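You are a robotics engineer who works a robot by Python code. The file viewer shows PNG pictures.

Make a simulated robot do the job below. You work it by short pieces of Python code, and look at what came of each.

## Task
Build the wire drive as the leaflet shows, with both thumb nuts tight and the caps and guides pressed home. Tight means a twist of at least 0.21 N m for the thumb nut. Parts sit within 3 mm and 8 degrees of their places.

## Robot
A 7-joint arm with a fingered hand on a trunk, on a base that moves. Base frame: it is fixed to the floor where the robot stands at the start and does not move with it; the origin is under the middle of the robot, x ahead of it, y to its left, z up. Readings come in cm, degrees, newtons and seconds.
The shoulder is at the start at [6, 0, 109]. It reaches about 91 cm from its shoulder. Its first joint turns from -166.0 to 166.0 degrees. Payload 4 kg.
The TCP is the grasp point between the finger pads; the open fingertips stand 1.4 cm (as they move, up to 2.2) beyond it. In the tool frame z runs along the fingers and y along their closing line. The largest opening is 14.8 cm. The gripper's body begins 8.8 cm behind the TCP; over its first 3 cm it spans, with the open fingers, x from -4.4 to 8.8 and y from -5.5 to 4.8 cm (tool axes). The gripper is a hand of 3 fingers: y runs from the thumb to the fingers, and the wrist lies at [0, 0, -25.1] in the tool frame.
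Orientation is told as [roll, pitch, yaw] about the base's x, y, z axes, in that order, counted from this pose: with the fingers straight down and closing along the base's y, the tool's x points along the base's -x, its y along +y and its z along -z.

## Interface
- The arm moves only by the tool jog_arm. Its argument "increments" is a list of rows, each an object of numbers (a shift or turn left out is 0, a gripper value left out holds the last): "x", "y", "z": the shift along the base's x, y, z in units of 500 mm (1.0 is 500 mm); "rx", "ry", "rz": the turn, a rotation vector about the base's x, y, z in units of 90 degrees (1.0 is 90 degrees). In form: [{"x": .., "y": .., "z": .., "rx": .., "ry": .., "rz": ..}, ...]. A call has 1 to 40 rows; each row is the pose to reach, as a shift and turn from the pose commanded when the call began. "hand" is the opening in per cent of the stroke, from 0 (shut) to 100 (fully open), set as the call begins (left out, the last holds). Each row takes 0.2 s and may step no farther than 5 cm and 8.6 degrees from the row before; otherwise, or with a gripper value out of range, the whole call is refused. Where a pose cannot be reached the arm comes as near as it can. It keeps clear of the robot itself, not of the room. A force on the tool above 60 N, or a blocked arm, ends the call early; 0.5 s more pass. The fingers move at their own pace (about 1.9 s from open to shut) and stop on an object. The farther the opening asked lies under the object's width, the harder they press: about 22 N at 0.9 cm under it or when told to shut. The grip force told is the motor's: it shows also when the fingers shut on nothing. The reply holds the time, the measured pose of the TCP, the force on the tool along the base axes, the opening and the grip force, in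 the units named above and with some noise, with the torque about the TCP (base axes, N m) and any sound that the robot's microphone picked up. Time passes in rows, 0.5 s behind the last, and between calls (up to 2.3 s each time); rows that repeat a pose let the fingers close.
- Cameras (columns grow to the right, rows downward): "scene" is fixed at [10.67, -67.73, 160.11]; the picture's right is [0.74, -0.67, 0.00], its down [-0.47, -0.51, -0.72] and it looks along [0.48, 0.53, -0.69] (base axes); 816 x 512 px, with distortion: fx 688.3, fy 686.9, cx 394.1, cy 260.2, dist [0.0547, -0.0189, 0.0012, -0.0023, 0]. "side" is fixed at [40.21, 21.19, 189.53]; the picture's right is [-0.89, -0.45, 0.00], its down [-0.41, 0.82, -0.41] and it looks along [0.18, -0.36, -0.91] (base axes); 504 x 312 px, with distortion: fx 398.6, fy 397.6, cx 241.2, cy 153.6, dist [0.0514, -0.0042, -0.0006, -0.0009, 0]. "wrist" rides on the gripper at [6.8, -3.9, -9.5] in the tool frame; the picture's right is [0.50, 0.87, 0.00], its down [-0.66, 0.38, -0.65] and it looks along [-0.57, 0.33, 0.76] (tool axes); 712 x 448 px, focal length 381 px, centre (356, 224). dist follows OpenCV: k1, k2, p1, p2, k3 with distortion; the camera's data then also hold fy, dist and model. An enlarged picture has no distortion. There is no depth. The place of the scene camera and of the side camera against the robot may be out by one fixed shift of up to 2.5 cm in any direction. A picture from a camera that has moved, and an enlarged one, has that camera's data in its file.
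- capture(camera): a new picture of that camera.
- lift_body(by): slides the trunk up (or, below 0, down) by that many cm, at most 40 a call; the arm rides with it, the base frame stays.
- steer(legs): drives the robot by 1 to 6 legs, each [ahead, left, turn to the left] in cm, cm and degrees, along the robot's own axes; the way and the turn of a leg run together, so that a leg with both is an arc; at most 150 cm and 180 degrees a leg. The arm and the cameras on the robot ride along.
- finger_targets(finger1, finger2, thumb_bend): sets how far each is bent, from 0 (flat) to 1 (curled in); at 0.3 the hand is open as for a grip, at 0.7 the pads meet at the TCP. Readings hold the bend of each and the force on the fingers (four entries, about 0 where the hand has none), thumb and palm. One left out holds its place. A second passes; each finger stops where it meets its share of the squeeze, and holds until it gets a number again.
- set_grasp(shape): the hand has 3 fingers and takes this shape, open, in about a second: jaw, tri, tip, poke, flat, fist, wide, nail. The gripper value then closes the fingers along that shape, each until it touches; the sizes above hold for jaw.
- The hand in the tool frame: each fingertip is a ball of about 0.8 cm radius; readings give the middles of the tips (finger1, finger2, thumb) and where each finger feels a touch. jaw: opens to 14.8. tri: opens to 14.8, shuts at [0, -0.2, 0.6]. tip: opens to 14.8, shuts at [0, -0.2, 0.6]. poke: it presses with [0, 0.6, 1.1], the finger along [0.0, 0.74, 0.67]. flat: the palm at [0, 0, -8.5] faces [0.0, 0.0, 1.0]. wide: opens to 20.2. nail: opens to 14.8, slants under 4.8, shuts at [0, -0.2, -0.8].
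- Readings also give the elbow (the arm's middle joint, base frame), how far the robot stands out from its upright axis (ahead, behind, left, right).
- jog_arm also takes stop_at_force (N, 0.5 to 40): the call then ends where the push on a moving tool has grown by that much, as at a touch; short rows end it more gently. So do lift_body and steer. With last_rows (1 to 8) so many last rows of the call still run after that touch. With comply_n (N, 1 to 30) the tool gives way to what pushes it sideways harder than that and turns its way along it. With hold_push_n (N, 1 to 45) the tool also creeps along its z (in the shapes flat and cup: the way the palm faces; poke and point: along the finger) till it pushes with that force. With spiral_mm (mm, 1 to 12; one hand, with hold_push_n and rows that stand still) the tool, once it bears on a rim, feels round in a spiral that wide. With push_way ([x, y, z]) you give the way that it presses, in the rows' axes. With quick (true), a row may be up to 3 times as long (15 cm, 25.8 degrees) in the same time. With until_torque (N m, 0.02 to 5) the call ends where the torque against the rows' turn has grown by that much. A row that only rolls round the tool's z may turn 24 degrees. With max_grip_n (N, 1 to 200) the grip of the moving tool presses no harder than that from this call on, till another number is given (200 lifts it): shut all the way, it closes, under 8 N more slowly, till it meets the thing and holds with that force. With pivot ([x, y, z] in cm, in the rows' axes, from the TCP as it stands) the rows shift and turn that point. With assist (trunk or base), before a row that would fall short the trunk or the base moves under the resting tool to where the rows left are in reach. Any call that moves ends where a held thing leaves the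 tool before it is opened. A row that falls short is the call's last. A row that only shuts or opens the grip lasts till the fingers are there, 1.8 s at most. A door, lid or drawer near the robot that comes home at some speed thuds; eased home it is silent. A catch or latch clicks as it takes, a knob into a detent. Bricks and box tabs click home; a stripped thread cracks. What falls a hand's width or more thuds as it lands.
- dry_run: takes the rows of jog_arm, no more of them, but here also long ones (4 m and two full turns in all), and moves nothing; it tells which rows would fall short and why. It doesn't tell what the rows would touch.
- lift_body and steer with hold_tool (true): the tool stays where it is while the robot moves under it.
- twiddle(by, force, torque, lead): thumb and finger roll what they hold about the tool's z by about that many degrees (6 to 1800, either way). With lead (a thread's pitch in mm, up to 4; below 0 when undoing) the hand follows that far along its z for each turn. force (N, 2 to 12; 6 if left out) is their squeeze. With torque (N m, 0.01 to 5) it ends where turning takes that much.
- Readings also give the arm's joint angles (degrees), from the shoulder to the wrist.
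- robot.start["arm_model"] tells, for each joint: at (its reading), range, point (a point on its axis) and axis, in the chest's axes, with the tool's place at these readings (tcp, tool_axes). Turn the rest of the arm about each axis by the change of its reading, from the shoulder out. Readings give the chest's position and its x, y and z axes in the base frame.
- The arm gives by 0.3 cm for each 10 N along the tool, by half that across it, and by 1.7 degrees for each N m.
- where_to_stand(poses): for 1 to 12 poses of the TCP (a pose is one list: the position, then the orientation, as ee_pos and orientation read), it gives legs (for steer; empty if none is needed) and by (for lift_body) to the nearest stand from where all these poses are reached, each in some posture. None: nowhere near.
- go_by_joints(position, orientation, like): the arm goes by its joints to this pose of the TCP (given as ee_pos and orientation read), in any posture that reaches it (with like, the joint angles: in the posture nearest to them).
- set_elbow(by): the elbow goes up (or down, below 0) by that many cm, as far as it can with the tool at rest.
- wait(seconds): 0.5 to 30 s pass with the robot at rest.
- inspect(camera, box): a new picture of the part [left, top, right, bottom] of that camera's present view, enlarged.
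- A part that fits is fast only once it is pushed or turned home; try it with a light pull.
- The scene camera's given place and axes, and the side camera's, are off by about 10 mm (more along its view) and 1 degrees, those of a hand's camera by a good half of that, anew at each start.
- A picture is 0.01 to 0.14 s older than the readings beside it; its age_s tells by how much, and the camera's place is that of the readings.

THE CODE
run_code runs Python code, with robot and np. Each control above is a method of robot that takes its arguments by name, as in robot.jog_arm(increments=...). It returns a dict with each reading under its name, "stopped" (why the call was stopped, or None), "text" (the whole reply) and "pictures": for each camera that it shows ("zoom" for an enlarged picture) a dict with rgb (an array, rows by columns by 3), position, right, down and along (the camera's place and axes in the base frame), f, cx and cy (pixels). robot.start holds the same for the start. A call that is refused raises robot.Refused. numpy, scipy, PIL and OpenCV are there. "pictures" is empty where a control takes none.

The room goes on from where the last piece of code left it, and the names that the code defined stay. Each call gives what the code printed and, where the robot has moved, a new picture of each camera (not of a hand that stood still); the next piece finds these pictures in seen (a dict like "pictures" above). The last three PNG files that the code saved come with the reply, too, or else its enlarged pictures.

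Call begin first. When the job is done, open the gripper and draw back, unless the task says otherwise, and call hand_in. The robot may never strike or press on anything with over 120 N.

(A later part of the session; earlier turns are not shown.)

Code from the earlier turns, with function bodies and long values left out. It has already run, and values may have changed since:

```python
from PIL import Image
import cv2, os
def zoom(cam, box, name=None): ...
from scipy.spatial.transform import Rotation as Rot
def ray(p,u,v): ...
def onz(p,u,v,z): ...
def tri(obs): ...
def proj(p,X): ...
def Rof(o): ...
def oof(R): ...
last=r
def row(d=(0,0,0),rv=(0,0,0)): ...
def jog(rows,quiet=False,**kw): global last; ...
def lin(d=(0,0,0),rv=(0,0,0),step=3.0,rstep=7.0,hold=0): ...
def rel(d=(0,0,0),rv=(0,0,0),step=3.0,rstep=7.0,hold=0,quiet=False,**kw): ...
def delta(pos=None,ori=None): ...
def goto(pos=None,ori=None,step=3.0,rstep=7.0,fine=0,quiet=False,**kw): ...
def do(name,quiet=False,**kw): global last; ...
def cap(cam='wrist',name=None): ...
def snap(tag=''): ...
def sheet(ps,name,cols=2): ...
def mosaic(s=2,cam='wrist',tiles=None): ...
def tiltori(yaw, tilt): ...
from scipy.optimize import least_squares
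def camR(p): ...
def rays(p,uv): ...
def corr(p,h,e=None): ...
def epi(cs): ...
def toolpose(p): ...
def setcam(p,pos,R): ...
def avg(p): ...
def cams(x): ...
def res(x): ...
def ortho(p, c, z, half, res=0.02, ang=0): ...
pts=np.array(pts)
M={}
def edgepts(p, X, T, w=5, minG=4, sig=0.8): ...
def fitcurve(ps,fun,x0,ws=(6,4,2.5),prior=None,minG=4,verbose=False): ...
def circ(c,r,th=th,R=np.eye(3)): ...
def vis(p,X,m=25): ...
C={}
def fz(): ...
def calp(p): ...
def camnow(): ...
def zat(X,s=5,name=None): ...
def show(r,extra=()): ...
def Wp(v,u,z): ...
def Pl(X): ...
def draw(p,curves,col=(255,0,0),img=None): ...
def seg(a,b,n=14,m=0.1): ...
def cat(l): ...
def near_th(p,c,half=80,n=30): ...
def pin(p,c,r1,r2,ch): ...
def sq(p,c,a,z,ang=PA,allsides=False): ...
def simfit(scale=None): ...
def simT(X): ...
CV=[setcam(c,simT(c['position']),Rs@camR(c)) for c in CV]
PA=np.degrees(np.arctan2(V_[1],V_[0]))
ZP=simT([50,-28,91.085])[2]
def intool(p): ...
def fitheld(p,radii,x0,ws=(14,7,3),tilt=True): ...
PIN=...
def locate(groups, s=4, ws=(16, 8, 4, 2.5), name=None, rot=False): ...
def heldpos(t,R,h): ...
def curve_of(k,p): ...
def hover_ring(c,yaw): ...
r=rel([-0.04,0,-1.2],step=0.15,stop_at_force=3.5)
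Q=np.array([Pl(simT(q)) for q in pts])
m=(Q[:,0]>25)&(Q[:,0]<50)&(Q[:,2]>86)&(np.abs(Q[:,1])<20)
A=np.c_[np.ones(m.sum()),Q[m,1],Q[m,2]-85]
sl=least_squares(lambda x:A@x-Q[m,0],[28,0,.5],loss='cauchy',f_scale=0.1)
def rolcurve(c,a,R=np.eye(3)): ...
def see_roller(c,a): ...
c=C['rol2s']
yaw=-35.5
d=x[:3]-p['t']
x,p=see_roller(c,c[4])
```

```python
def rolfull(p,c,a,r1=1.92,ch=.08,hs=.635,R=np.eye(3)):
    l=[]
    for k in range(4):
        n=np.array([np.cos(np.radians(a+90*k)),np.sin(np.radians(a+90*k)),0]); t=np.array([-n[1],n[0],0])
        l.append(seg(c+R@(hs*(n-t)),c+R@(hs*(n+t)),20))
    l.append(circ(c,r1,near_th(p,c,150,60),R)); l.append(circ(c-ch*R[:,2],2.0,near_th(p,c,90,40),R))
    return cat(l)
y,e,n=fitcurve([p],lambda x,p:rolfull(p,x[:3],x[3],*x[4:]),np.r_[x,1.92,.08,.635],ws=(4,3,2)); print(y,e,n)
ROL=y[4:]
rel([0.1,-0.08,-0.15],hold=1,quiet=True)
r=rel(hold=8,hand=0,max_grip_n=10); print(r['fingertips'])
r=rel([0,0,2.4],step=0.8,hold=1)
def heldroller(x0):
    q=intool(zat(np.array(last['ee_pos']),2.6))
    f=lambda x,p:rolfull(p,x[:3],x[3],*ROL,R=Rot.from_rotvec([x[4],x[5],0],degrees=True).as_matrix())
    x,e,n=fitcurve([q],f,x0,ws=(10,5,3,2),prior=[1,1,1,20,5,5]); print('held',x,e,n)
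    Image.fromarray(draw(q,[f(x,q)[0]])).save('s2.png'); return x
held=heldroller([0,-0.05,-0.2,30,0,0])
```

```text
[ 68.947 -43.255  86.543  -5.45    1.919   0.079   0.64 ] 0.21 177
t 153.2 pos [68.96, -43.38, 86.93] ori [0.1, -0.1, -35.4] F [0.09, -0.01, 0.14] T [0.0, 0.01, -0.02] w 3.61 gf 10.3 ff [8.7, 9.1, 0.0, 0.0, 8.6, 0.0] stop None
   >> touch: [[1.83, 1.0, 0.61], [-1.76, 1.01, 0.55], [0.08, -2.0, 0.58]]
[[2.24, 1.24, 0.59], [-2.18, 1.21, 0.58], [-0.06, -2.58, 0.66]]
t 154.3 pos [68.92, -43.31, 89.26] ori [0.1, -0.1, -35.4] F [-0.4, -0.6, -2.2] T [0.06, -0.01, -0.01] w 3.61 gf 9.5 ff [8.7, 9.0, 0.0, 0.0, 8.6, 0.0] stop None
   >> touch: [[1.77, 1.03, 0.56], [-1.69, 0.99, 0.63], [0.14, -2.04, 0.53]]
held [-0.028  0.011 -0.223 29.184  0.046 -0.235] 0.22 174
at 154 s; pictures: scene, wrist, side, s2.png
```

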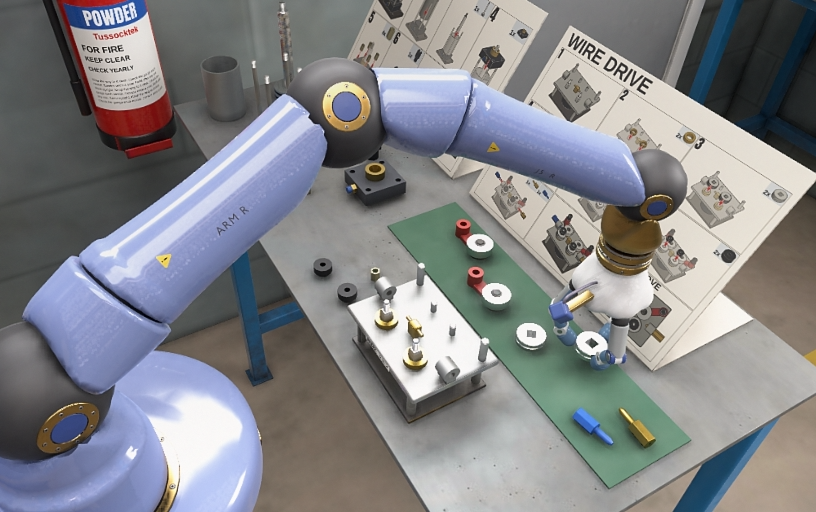

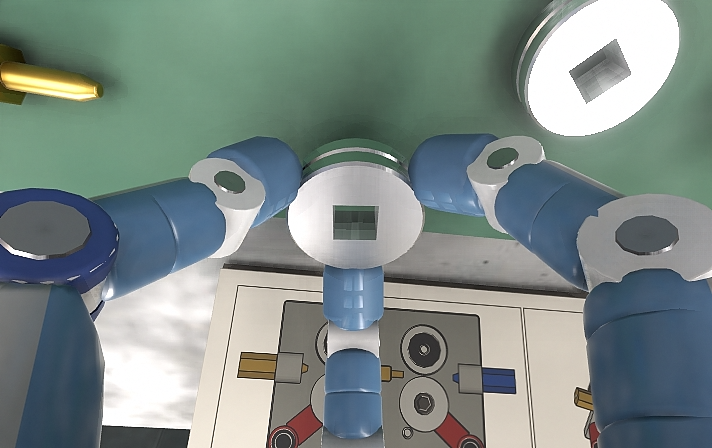

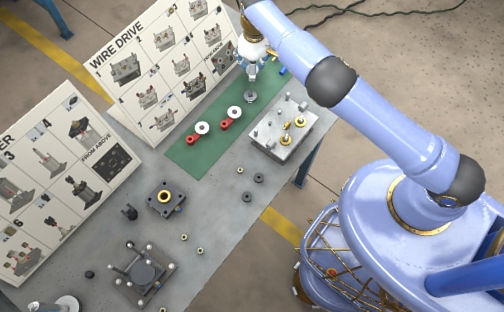

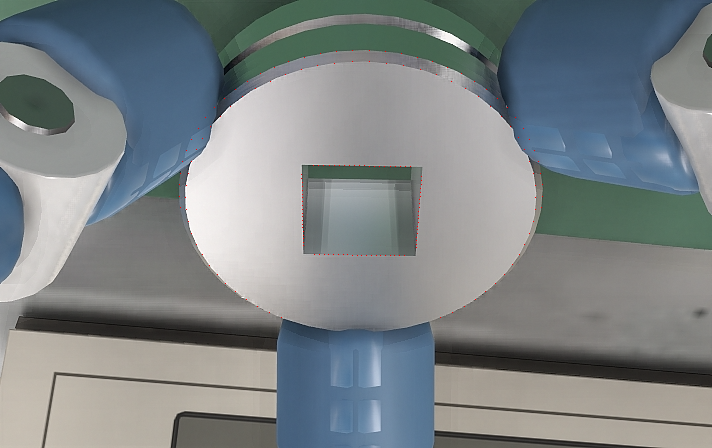

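```python
rel([0,0,11],step=2,quiet=True)
tg=PIN['shR'][0]; yaw=PA-held[3]
goto([tg[0],tg[1],100],[0,0,yaw],step=2,rstep=5,quiet=True)
goto([tg[0],tg[1],97.2],[0,0,yaw],step=1,stop_at_force=3)
held=heldroller(held)
_cf=curve_of
def curve_of(k,p):
    if k in('rgL','rgR'):
        c=PIN['sh'+k[2]][0].copy(); c[2]=ZP+0.8; return circ(c,1.5,near_th(p,c,80,40))
    return _cf(k,p)
t,R=locate([['rgR'],['rgL'],['poL'],['stL']],name='s1.png')
d=tg-heldpos(t,R,held); print(d,oof(R),PA-held[3])
```

```text
t 160.8 pos [48.58, -31.72, 97.38] ori [-0.1, -0.2, -41.4] F [0.1, 0.3, -0.1] T [0.0, 0.02, -0.01] w 3.61 gf 9.7 ff [8.7, 8.9, 0.1, 0.1, 8.4, 0.0] stop None
   >> touch: [[1.81, 1.01, 0.56], [-1.71, 1.05, 0.68], [0.12, -1.98, 0.64]]
held [-0.028  0.017 -0.221 29.035  0.105 -0.106] 0.23 175
plate offset [ 0.134 -0.061 -0.05 ] res 0.42 149 of 220 true tcp [ 48.421 -31.619  97.417]
[ 0.292 -0.071 -2.375] [ -0.155  -0.152 -41.493] -41.29986053701334
at 161 s; pictures: scene, wrist, side, s2.png, s1.png
```

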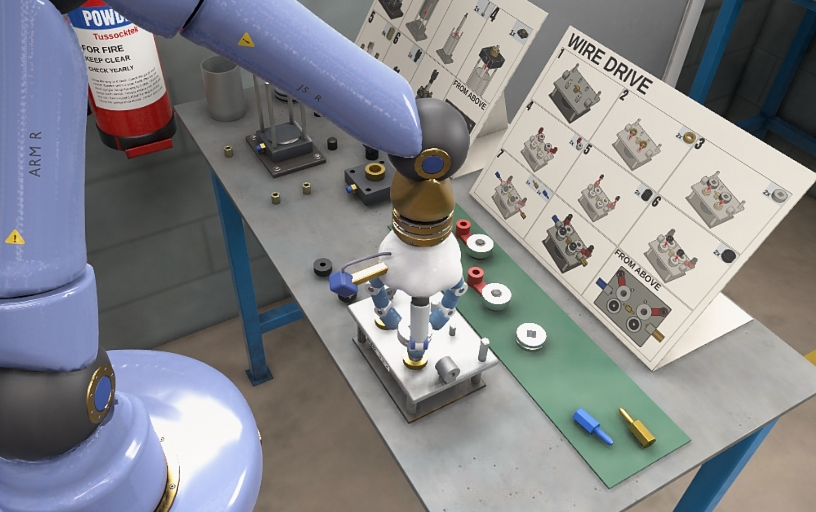

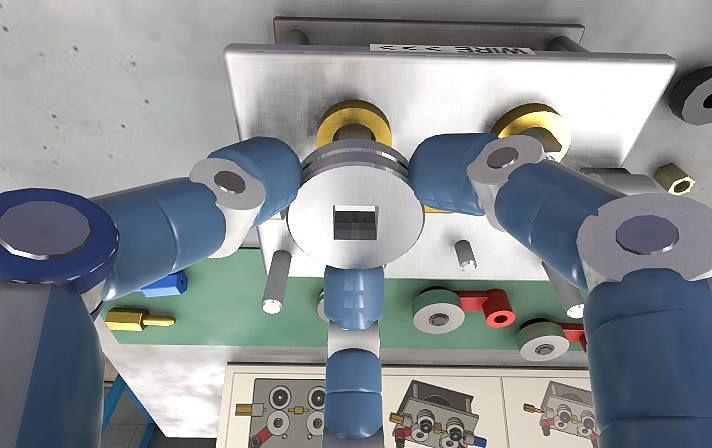

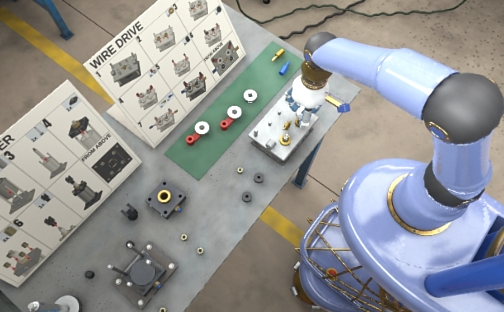

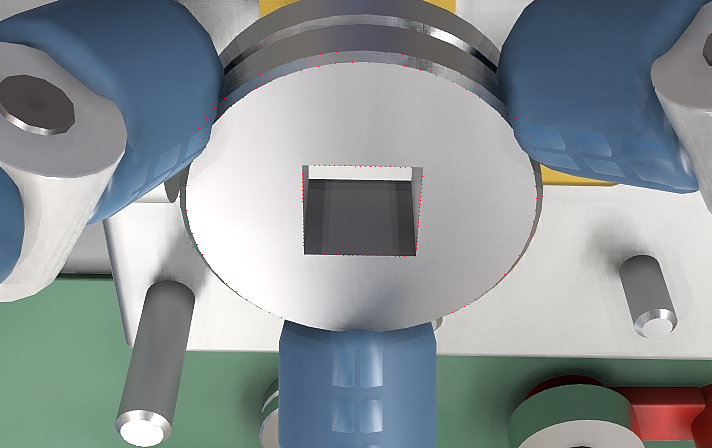

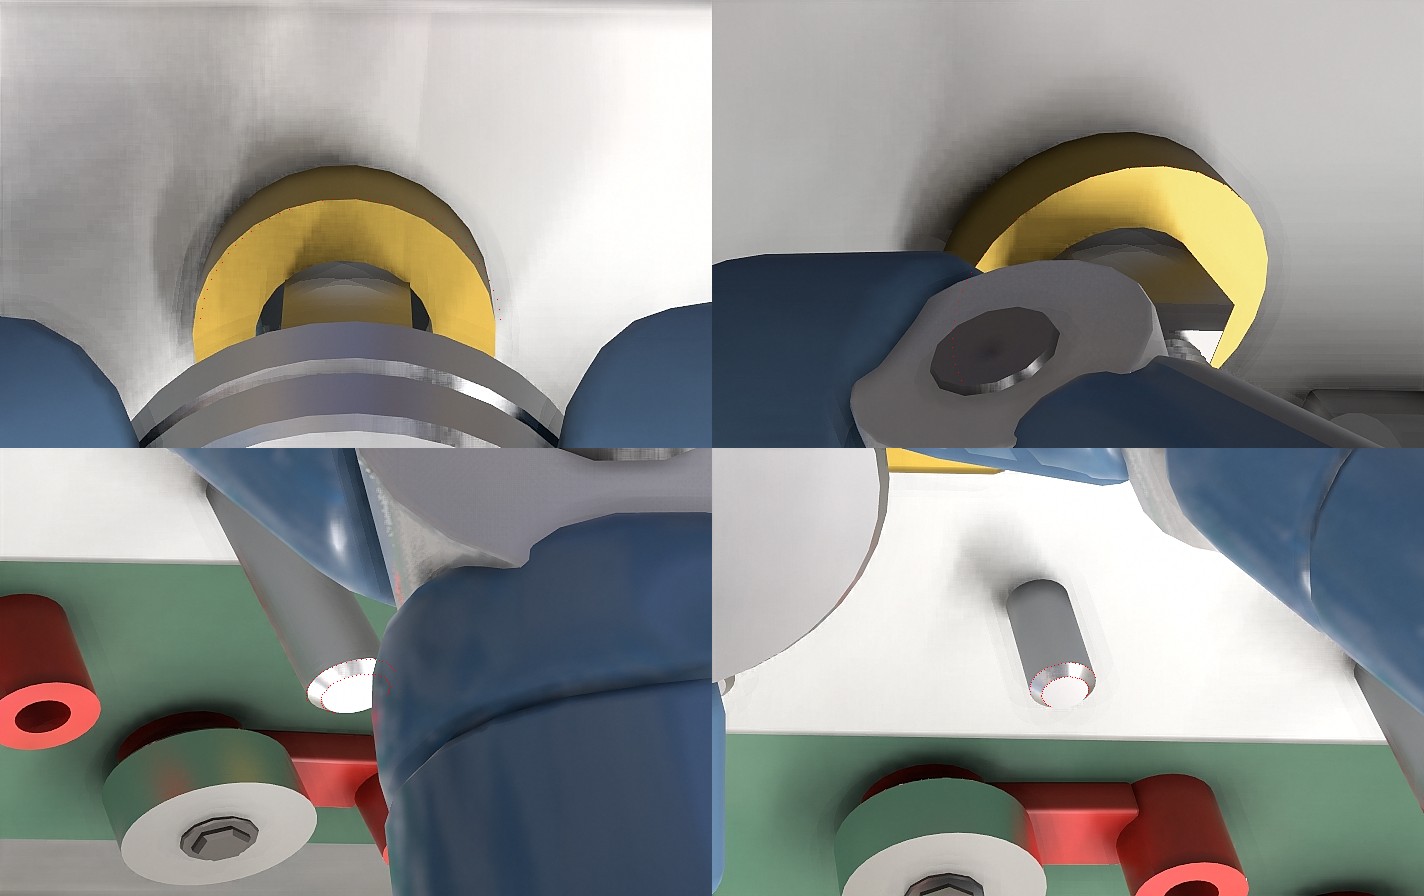

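```python
rel([d[0],d[1],0],[0.15,0.15,0.2],hold=1,quiet=True)
rel([0,0,-2.35],step=0.3,hold=1,stop_at_force=3.5)
held=heldroller(held)
t,R=locate([['shR'],['poR'],['stL']],name='s1.png')
d=tg-heldpos(t,R,held); print(d,oof(R),PA-held[3])
```

```text
t 162.8 pos [49.06, -31.56, 96.39] ori [-0.1, -0.1, -41.6] F [0.3, -0.4, -1.5] T [0.01, -0.01, 0.04] w 3.61 gf 10.1 ff [9.0, 9.0, 0.1, 0.0, 8.6, 0.1] stop stopped in row 5: the force on the tool changed by as much as was asked; the commanded pose now lies on the row's line, as far along as the tool got
   >> touch: [[1.79, 0.95, 0.57], [-1.73, 1.08, 0.58], [0.02, -1.98, 0.55]]
   >> stopped in row 5: the force on the tool changed by as much as was asked; the commanded pose now lies on the row's line, as far along as the tool got
held [-0.027  0.015 -0.215 29.062  0.225  0.052] 0.24 175
plate offset [ 0.055 -0.02  -0.01 ] res 0.53 133 of 210 true tcp [ 49.052 -31.575  96.399]
[-0.339 -0.113 -1.364] [ -0.11   -0.16  -41.538] -41.32675114627496
at 163 s; pictures: scene, wrist, side, s2.png, s1.png
```

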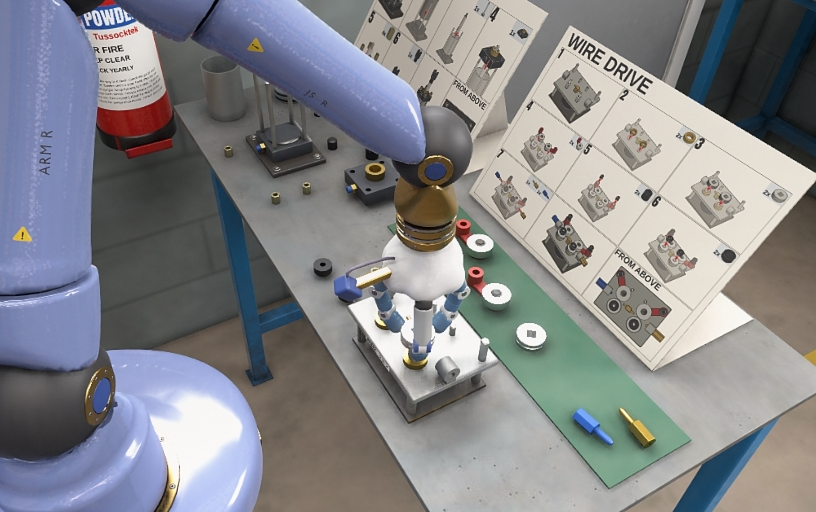

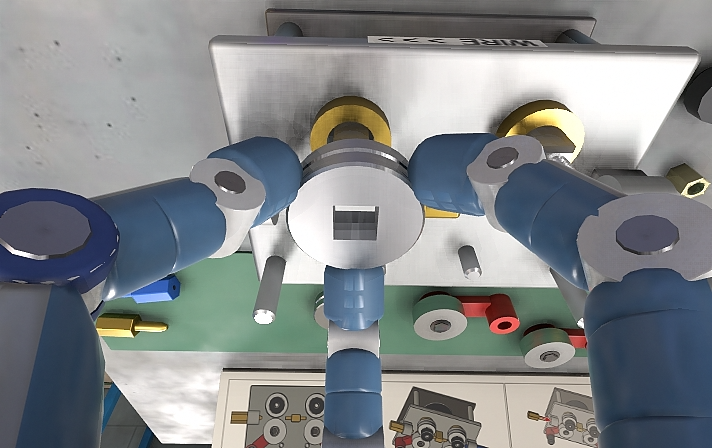

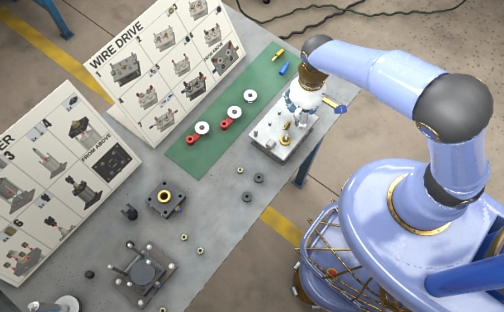

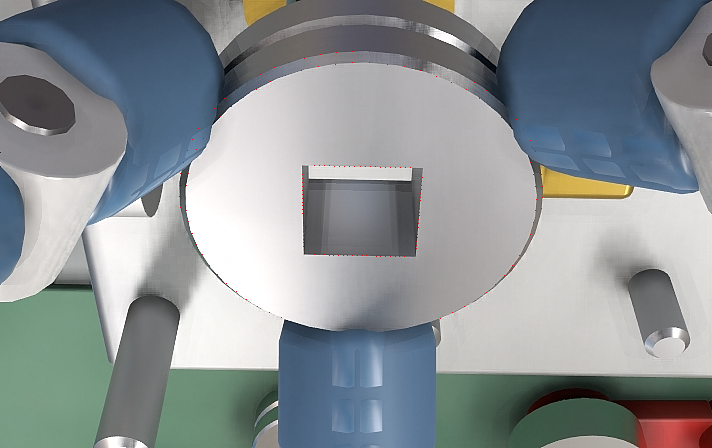

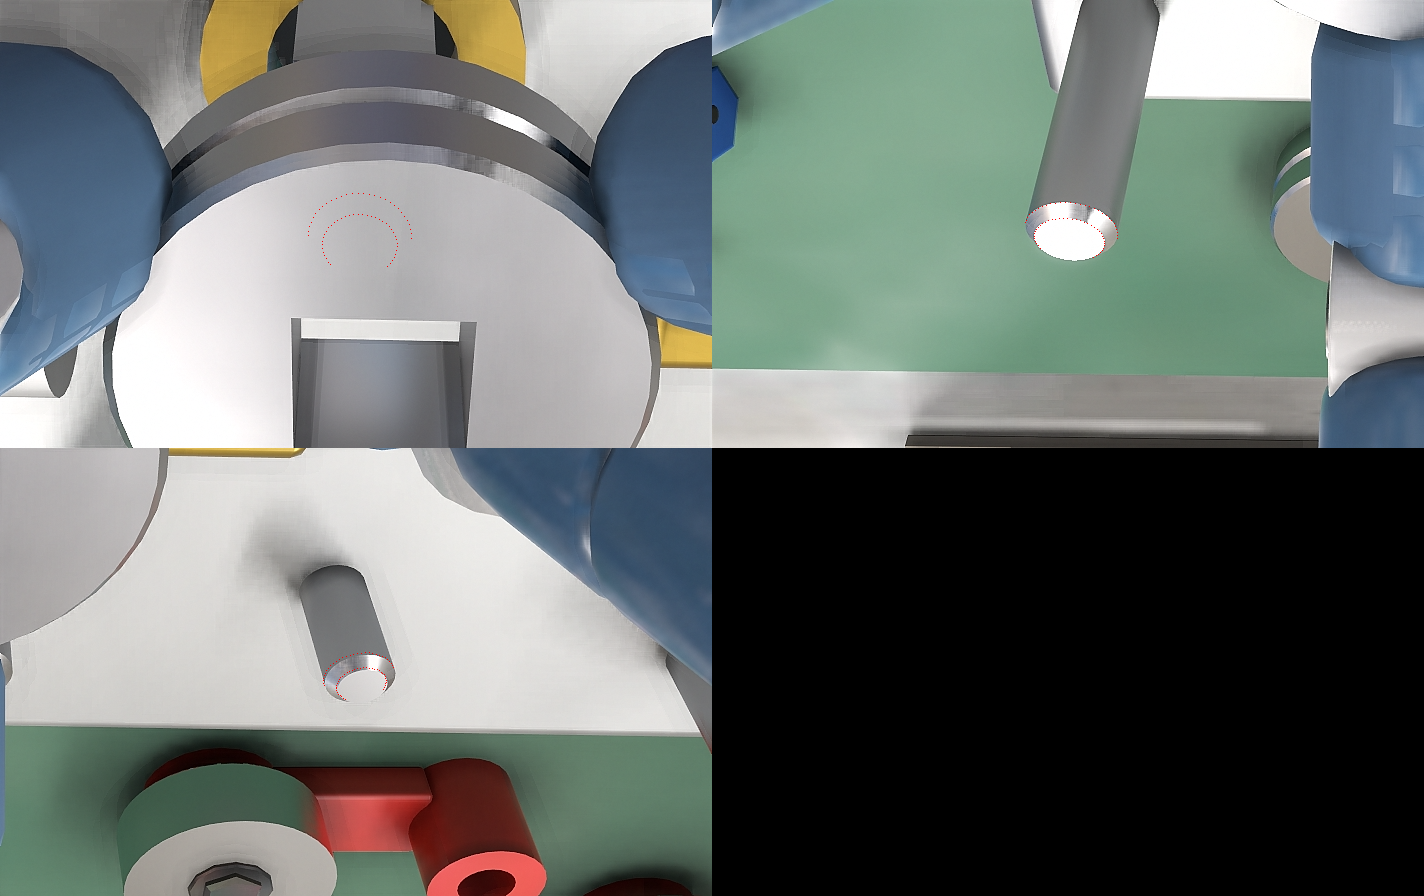

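```python
rel([d[0],d[1],0.1],step=0.1,hold=2)
t,R=locate([['poR'],['stL'],['rgL']],name='s1.png')
d=tg-heldpos(t,R,held); print(d,oof(R),PA-held[3],last['chest position'],last['joint angles'])
rel([d[0],d[1],-0.7],step=0.1,hold=2,stop_at_force=3.5)
t,R=locate([['poR'],['stL'],['rgL']],name='s1.png')
d=tg-heldpos(t,R,held); print(d,oof(R),PA-held[3],last['chest position'],last['joint angles'])
```

```text
t 164.0 pos [48.7, -31.72, 96.73] ori [-0.1, -0.2, -41.6] F [0.21, 0.38, -1.25] T [0.01, 0.01, 0.01] w 3.61 gf 10.2 ff [9.0, 9.0, 0.0, 0.0, 8.6, 0.0] stop None
   >> touch: [[1.83, 1.07, 0.61], [-1.75, 1.09, 0.63], [0.08, -1.98, 0.56]]
plate offset [ 0.025 -0.055  0.069] res 0.5 132 of 180 true tcp [ 48.689 -31.693  96.612]
[ 0.024  0.005 -1.576] [ -0.108  -0.182 -41.496] -41.32675114627496 [7.51, -21.95, 109.1] [-53.6, 22.3, -63.5, 122.2, 25.9, 50.4, -86.2]
t 166.2 pos [48.7, -31.65, 95.85] ori [-0.1, -0.2, -41.6] F [0.03, -0.37, -1.21] T [-0.01, 0.02, -0.01] w 3.61 gf 10.7 ff [9.1, 9.1, 0.1, 0.0, 8.7, 0.0] stop None
   >> touch: [[1.78, 1.01, 0.65], [-1.72, 0.98, 0.65], [0.05, -2.0, 0.58]]
plate offset [0.075 0.01  0.055] res 0.25 108 of 180 true tcp [ 48.621 -31.763  95.889]
[ 0.092  0.075 -0.854] [ -0.13   -0.169 -41.548] -41.32675114627496 [7.51, -21.95, 109.1] [-52.2, 23.1, -62.2, 122.6, 27.1, 49.3, -87.3]
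at 166 s; pictures: scene, wrist, side, s1.png
```

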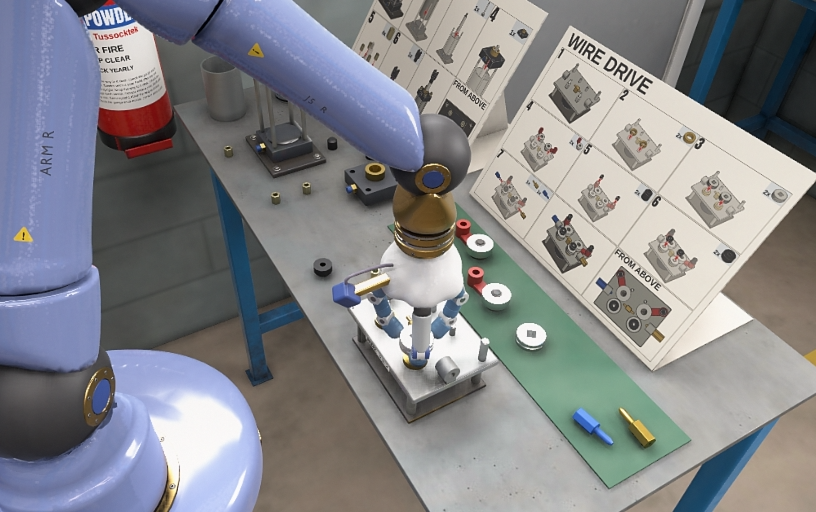

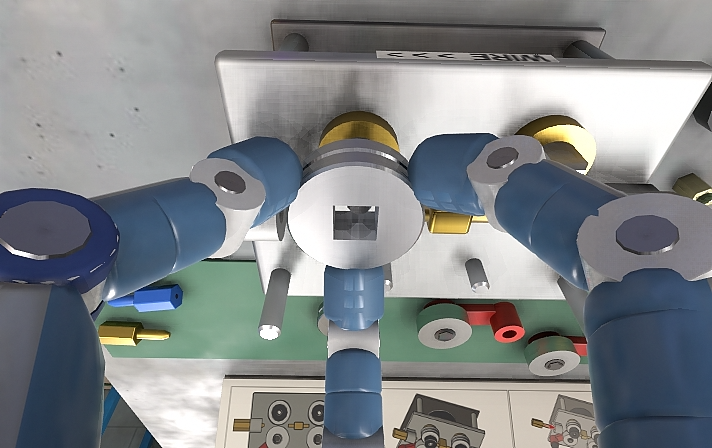

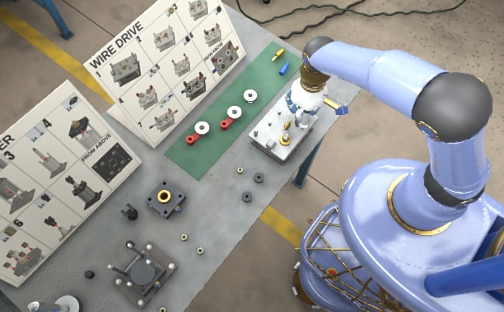

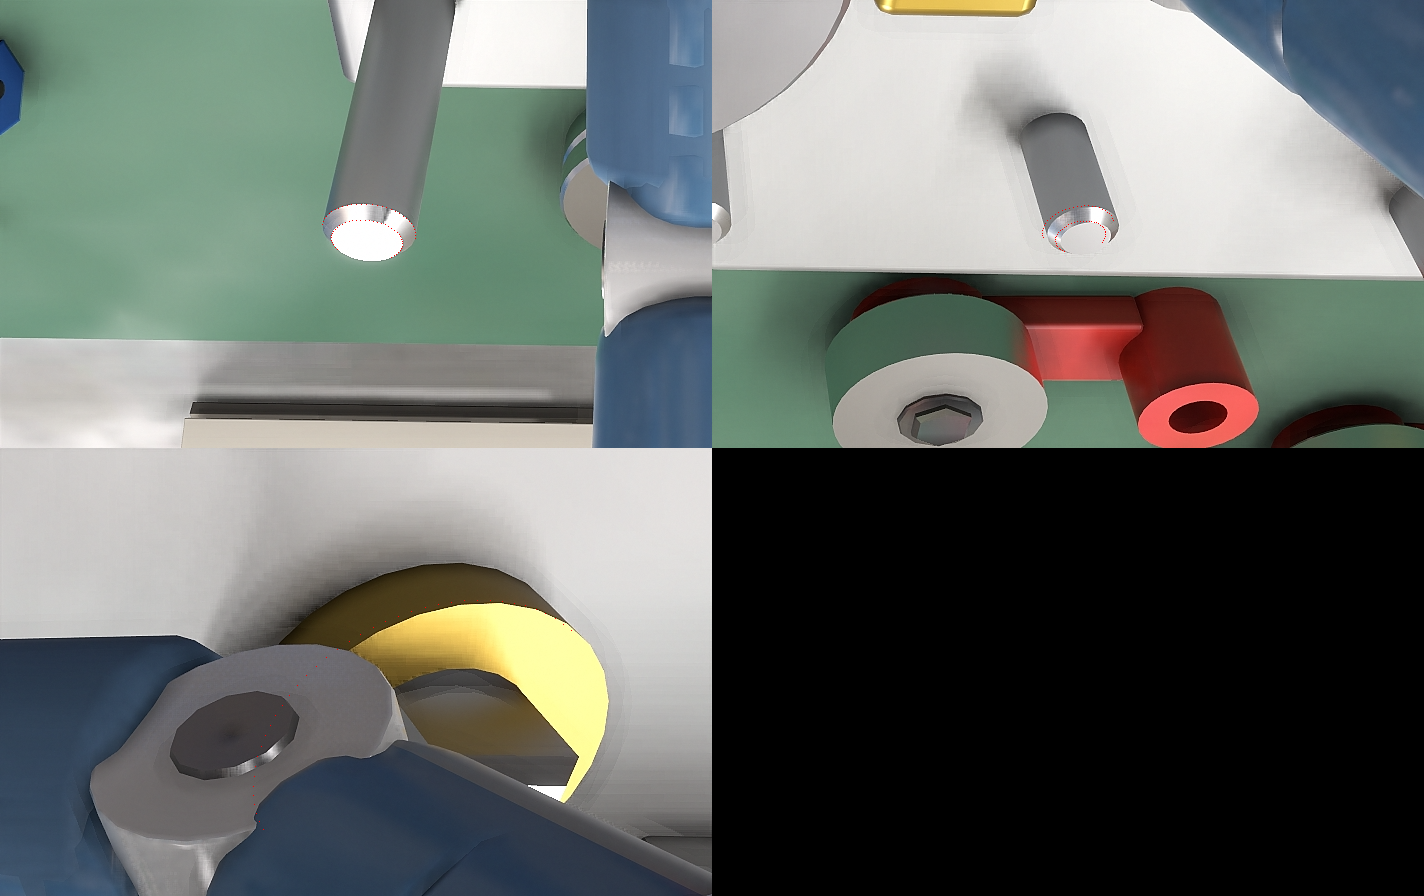

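```python
def fitcurve(ps,fun,x0,ws=(6,4,2.5),prior=None,minG=4,verbose=False):
    x=np.array(x0,float); xp=x.copy()
    for w in ws:
        obs=[]
        for ip,p in enumerate(ps):
            X,T=fun(x,p); q,n,ok=edgepts(p,X,T,w,minG); obs.append((p,q,n,ok))
        fs=max(0.6,w/3)
        def rs(x,pr=True):
            r=[((proj(p,fun(x,p)[0])-q)*n).sum(1)[ok] for p,q,n,ok in obs]
            if prior is not None and pr: r.append(fs*(x-xp)/np.array(prior))
            return np.concatenate(r)
        s=least_squares(rs,x,loss='cauchy',f_scale=fs); x=s.x
    r=rs(x,False); return x,round(float(np.median(np.abs(r))),2),len(r)
rel([0.02,0.0,-0.85],step=0.1,hold=2,stop_at_force=3.5)
t,R=locate([['poR'],['stL'],['shR']],name='s1.png',ws=(16,10,6,4,2.5))
d=tg-heldpos(t,R,held); print(d,oof(R),PA-held[3])
```

```text
t 168.6 pos [48.74, -31.82, 95.04] ori [-0.1, -0.2, -41.6] F [0.01, 0.77, -1.06] T [0.05, -0.01, 0.0] w 3.61 gf 9.7 ff [9.0, 9.1, 0.0, 0.1, 8.6, 0.1] stop None
   >> touch: [[1.75, 1.05, 0.58], [-1.62, 1.01, 0.57], [0.13, -2.01, 0.57]]
plate offset [-0.022  0.026  0.012] res 0.63 189 of 210 true tcp [ 48.759 -31.826  95.003]
[-0.046  0.138  0.032] [ -0.159  -0.207 -41.531] -41.32675114627496
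at 169 s; pictures: scene, wrist, side, s1.png
```

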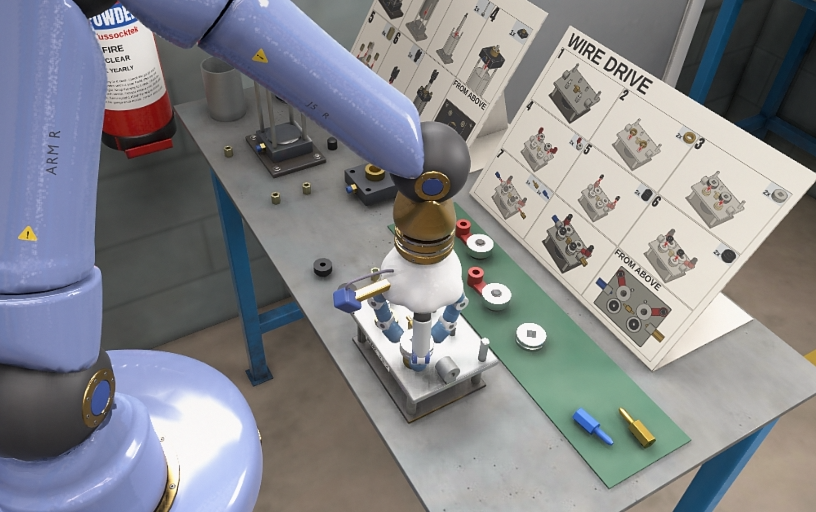

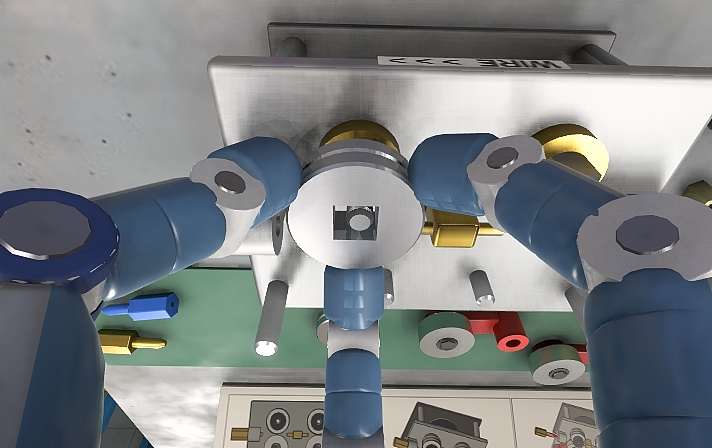

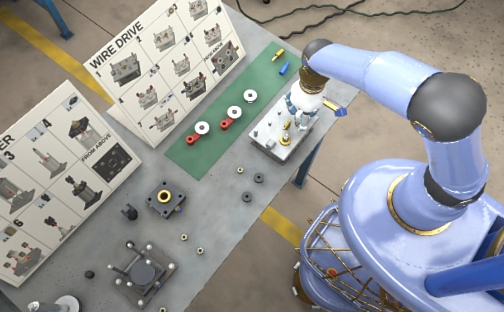

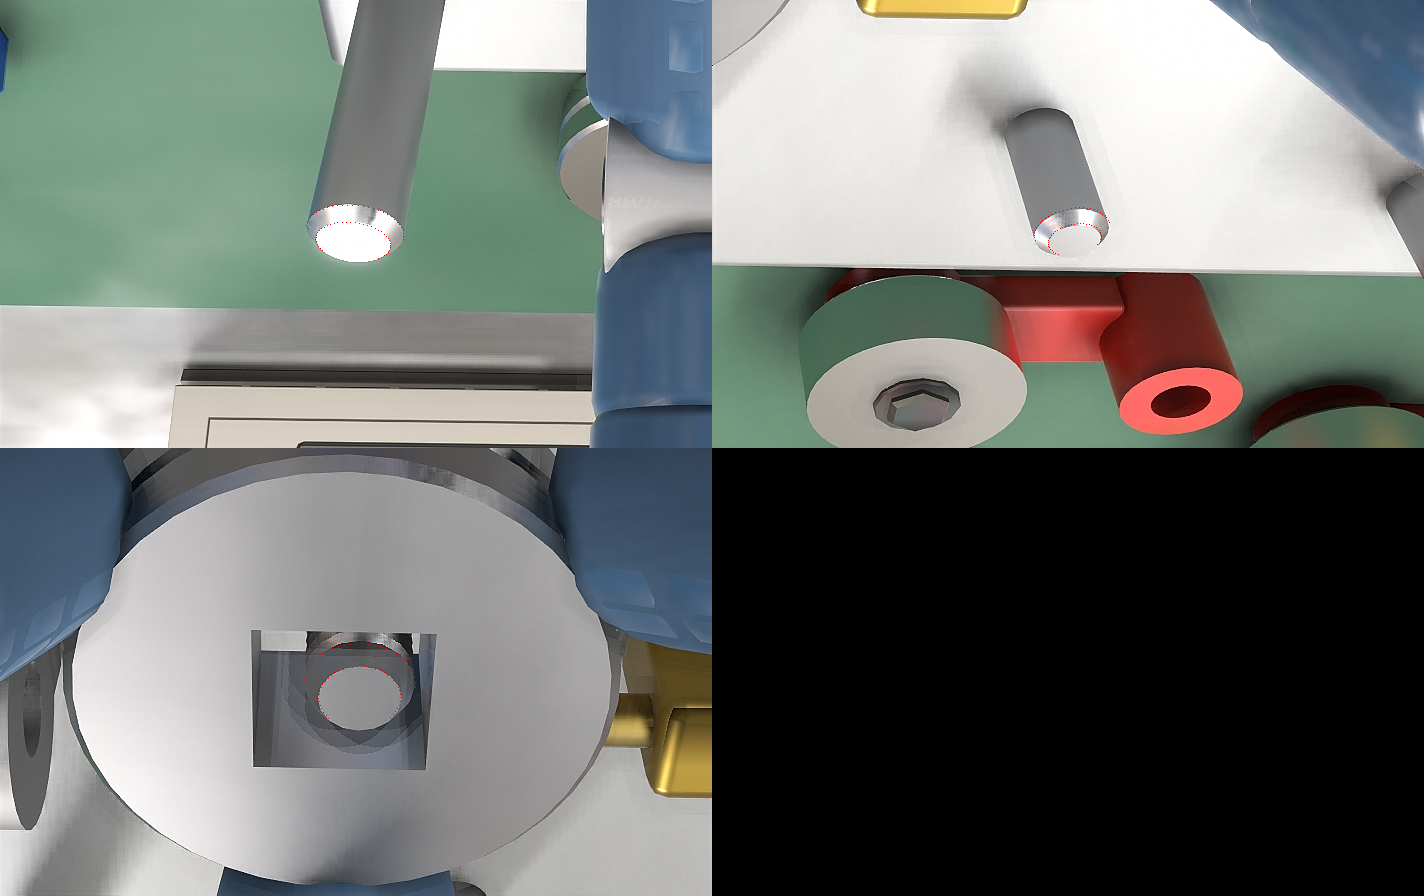

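```python
rel([d[0],d[1],0],[0.1,0.15,0.2],step=0.05,hold=2,quiet=True)
t,R=locate([['poR'],['stL'],['shR']],ws=(16,10,6,4,2.5))
d=tg-heldpos(t,R,held); print(d,oof(R),PA-held[3])
r=rel([d[0],d[1],-1.8],step=0.1,stop_at_force=5)
held=heldroller(held)
t,R=locate([['poR'],['stL'],['shR']],ws=(16,10,6,4,2.5),name='s1.png')
print(heldpos(t,R,held),tg,ZP+2.2)
```

```text
plate offset [-0.001 -0.047  0.101] res 0.61 189 of 210 true tcp [ 48.667 -31.565  94.977]
[ 0.047 -0.124  0.059] [ -0.104   0.213 -40.971] -41.32675114627496
t 174.3 pos [48.71, -31.72, 93.54] ori [-0.1, 0.2, -41.0] F [-0.6, 0.3, 0.1] T [-0.03, -0.03, -0.02] w 3.61 gf 9.6 ff [9.6, 8.9, 0.0, 0.1, 8.4, 0.1] stop stopped in row 19: the force on the tool changed by as much as was asked; the commanded pose now lies on the row's line, as far along as the tool got
   >> touch: [[1.72, 0.95, 0.63], [-1.74, 1.04, 0.59], [0.07, -1.98, 0.54]]
   >> stopped in row 19: the force on the tool changed by as much as was asked; the commanded pose now lies on the row's line, as far along as the tool got
held [-0.033  0.02  -0.208 29.14   0.269 -0.242] 0.23 160
plate offset [-0.058 -0.018  0.055] res 0.68 175 of 210 true tcp [ 48.77  -31.679  93.513]
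[ 48.757 -31.641  93.305] [ 48.703 -31.659  94.82 ] 93.31563757414388
at 174 s; pictures: scene, wrist, side, s2.png, s1.png
```

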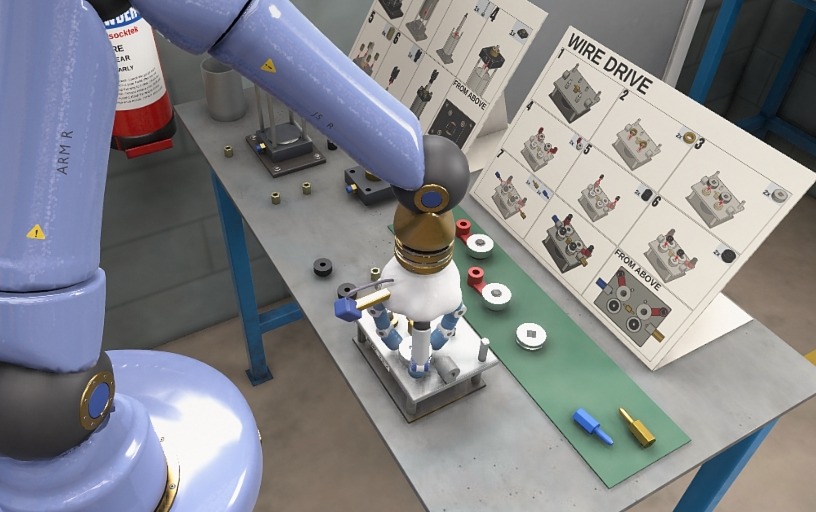

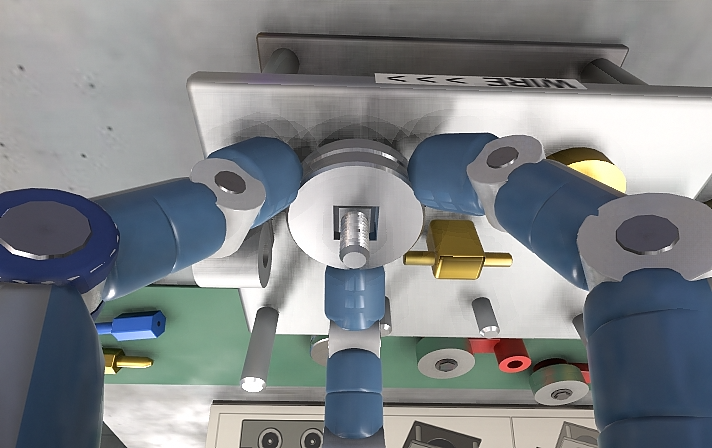

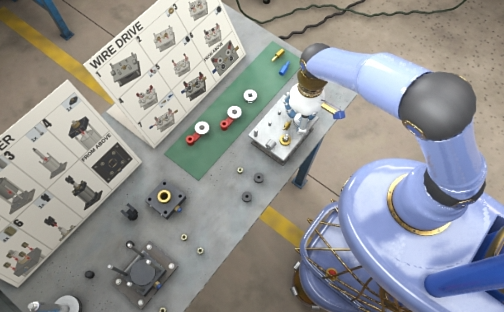

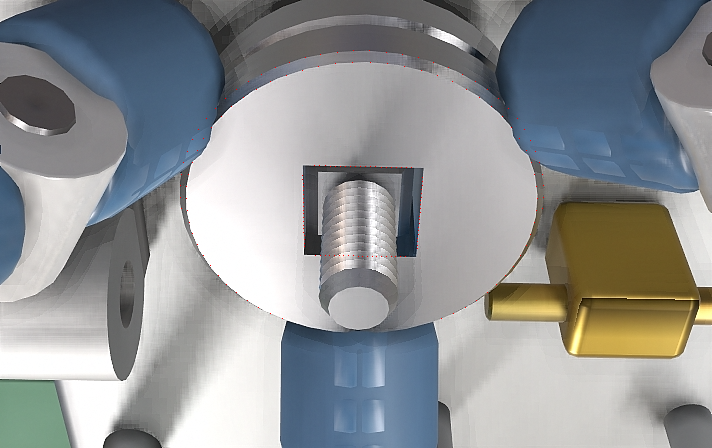

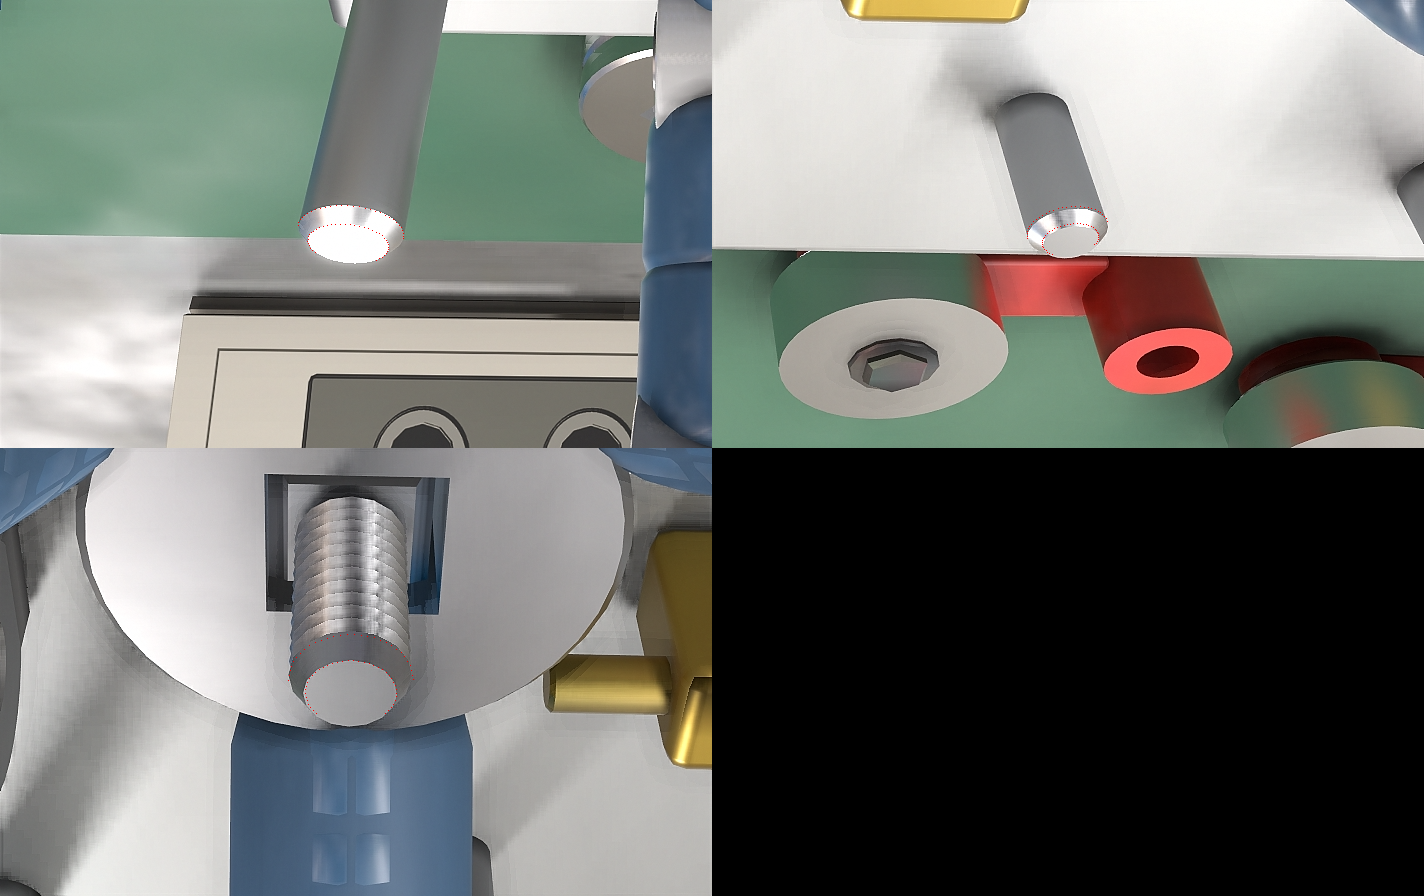

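```python
rel(hold=5,hand=34)
rel([0,0,8],step=1.5,stop_at_force=5)
c=C['rol1s']; yaw=c[4]-30
goto([c[0],c[1],101.5],[0,0,yaw],quiet=True,hand=36)
goto([c[0],c[1],89.5],[0,0,yaw],step=2,stop_at_force=5)
def see_roller(c,a):
    p=zat(c[:3],2.6)
    x,e,n=fitcurve([p],lambda x,p:rolfull(p,x[:3],x[3],*ROL),np.r_[c[:3],a],ws=(14,8,5,3,2),prior=[1,1,.1,20]); print('roller',x,e,n,p['t'])
    return x,p
x,p=see_roller(c,c[4]); d=x[:3]-p['t']
rel([d[0],d[1],d[2]+0.6],step=0.4,hold=1,stop_at_force=3.5)
x,p=see_roller(c,c[4]); d=x[:3]-p['t']; print(d)
```

```text
t 176.5 pos [48.66, -31.77, 93.51] ori [-0.1, 0.2, -41.0] F [0.15, 0.13, 0.19] T [0.01, 0.03, -0.04] w 4.95 gf 0.0 ff [0.1, 0.0, 0.1, 0.0, 0.1, 0.0] stop None
t 180.2 pos [48.63, -31.87, 101.32] ori [-0.2, 0.3, -40.9] F [0.5, -0.4, 0.5] T [0.02, 0.0, 0.0] w 4.97 gf 0.1 ff [0.0, 0.1, 0.1, 0.0, 0.0, 0.0] stop None
t 187.4 pos [65.95, -36.52, 89.64] ori [0.0, 0.1, 7.6] F [0.4, -0.7, 0.2] T [0.01, -0.01, 0.03] w 5.27 gf 0.0 ff [0.0, 0.0, 0.0, 0.0, 0.0, 0.0] stop None
roller [ 66.029 -36.308  86.607  37.769] 0.22 180 [ 65.988 -36.48   89.628]
t 189.2 pos [66.24, -36.29, 87.31] ori [0.0, 0.2, 7.6] F [-0.3, 0.2, -0.6] T [0.01, 0.0, -0.04] w 5.27 gf 0.1 ff [0.1, 0.0, 0.0, 0.0, 0.0, 0.0] stop None
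roller [ 66.121 -36.176  86.605  37.559] 0.24 178 [ 66.176 -36.279  87.303]
[-0.055  0.103 -0.698]
at 189 s; pictures: scene, wrist, side, 275_zoom.png, 277_zoom.png
```

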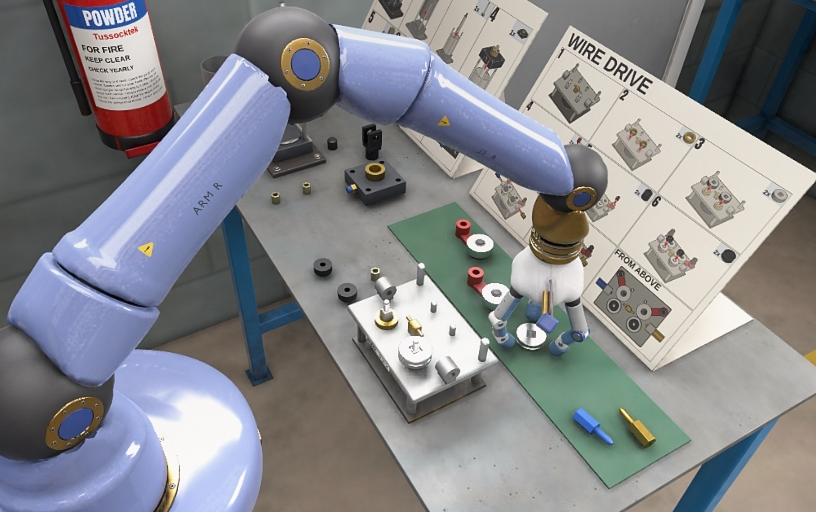

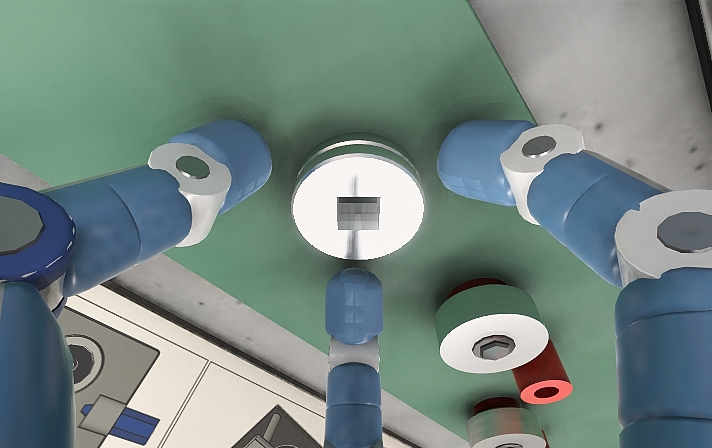

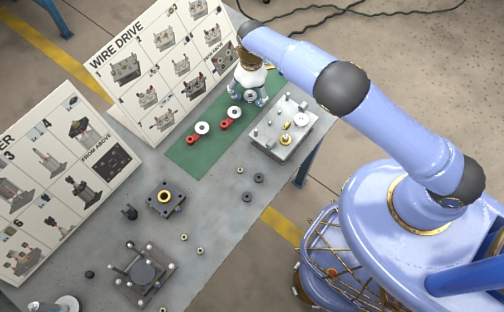

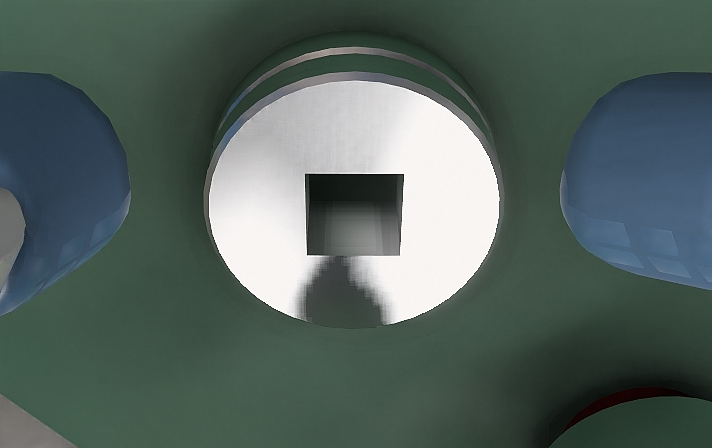

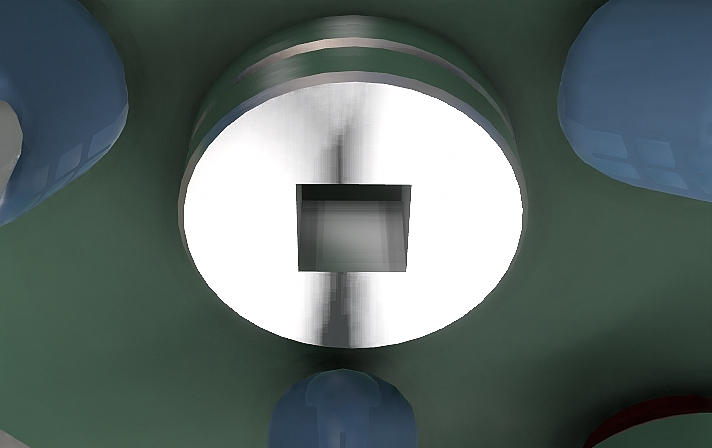

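```python
rel([d[0],d[1],d[2]+0.22],step=0.15,hold=1,stop_at_force=3.5)
r=rel(hold=8,hand=0,max_grip_n=10)
r=rel([0,0,2.4],step=0.8,hold=1,quiet=True); assert r['grip_width']>3.3
held=heldroller([0,0,-0.2,30,0,0])
rel([0,0,11],step=2,quiet=True)
tg=PIN['shL'][0]; yaw=PA-held[3]
goto([tg[0],tg[1],100],[0,0,yaw],step=2,rstep=5,quiet=True)
goto([tg[0],tg[1],97.6],[0,0,yaw],step=0.5,stop_at_force=3.5,quiet=True)
held=heldroller(held)
def servo(groups,tg,h,zs,gain=0.8,name='s1.png',step=0.12,sf=4):
    # zs: heights of the held point to go through
    for z in zs:
        t,R=locate(groups,ws=(16,10,6,4,2.5)); hp=heldpos(t,R,h); d=tg-hp; print('   off',d[:2],'z',round(hp[2],2),oof(R))
        r=rel([gain*d[0],gain*d[1],z-hp[2]],step=step,hold=1,stop_at_force=sf,quiet=True)
        if r['stopped']: break
    t,R=locate(groups,ws=(16,10,6,4,2.5),name=name); hp=heldpos(t,R,h); d=tg-hp; print('   off',d[:2],'z',round(hp[2],2),oof(R))
    return d,hp
d,hp=servo([['poL'],['stR'],['rgL']],tg,held,[96.9,96.5])
```

```text
t 190.4 pos [66.05, -36.05, 86.85] ori [0.0, 0.1, 7.6] F [0.1, 0.0, -0.2] T [0.01, 0.01, -0.02] w 5.27 gf 0.0 ff [0.2, 0.3, 0.0, 0.1, 0.0, 0.0] stop None
   >> touch: [-, [-3.07, 1.51, 1.52], -]
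t 193.2 pos [66.05, -36.06, 86.83] ori [0.0, 0.1, 7.6] F [0.01, -0.07, 0.27] T [-0.04, 0.0, -0.02] w 3.53 gf 9.9 ff [8.7, 9.5, 0.1, 0.1, 10.1, 0.1] stop None
   >> touch: [[1.62, 0.91, 0.69], [-1.72, 0.92, 0.62], [-0.13, -2.08, 0.59]]
held [ 0.123 -0.087 -0.262 30.096  1.024 -0.579] 0.22 129
held [ 0.095 -0.197 -0.188 30.071  1.806  0.013] 0.21 154
plate offset [ 0.033 -0.02  -0.093] res 0.75 156 of 180 true tcp [ 50.121 -24.951  97.653]
   off [0.132 0.342] z 97.46 [  0.079  -0.069 -42.47 ]
plate offset [ 0.049 -0.041 -0.024] res 0.58 157 of 180 true tcp [ 50.308 -24.622  97.083]
   off [-0.056  0.013] z 96.89 [  0.088  -0.044 -42.453]
plate offset [0.054 0.001 0.022] res 0.54 141 of 180 true tcp [ 50.162 -24.589  96.735]
   off [ 0.09  -0.021] z 96.55 [  0.118  -0.083 -42.523]
at 203 s; pictures: scene, wrist, side, s2.png, s1.png
```

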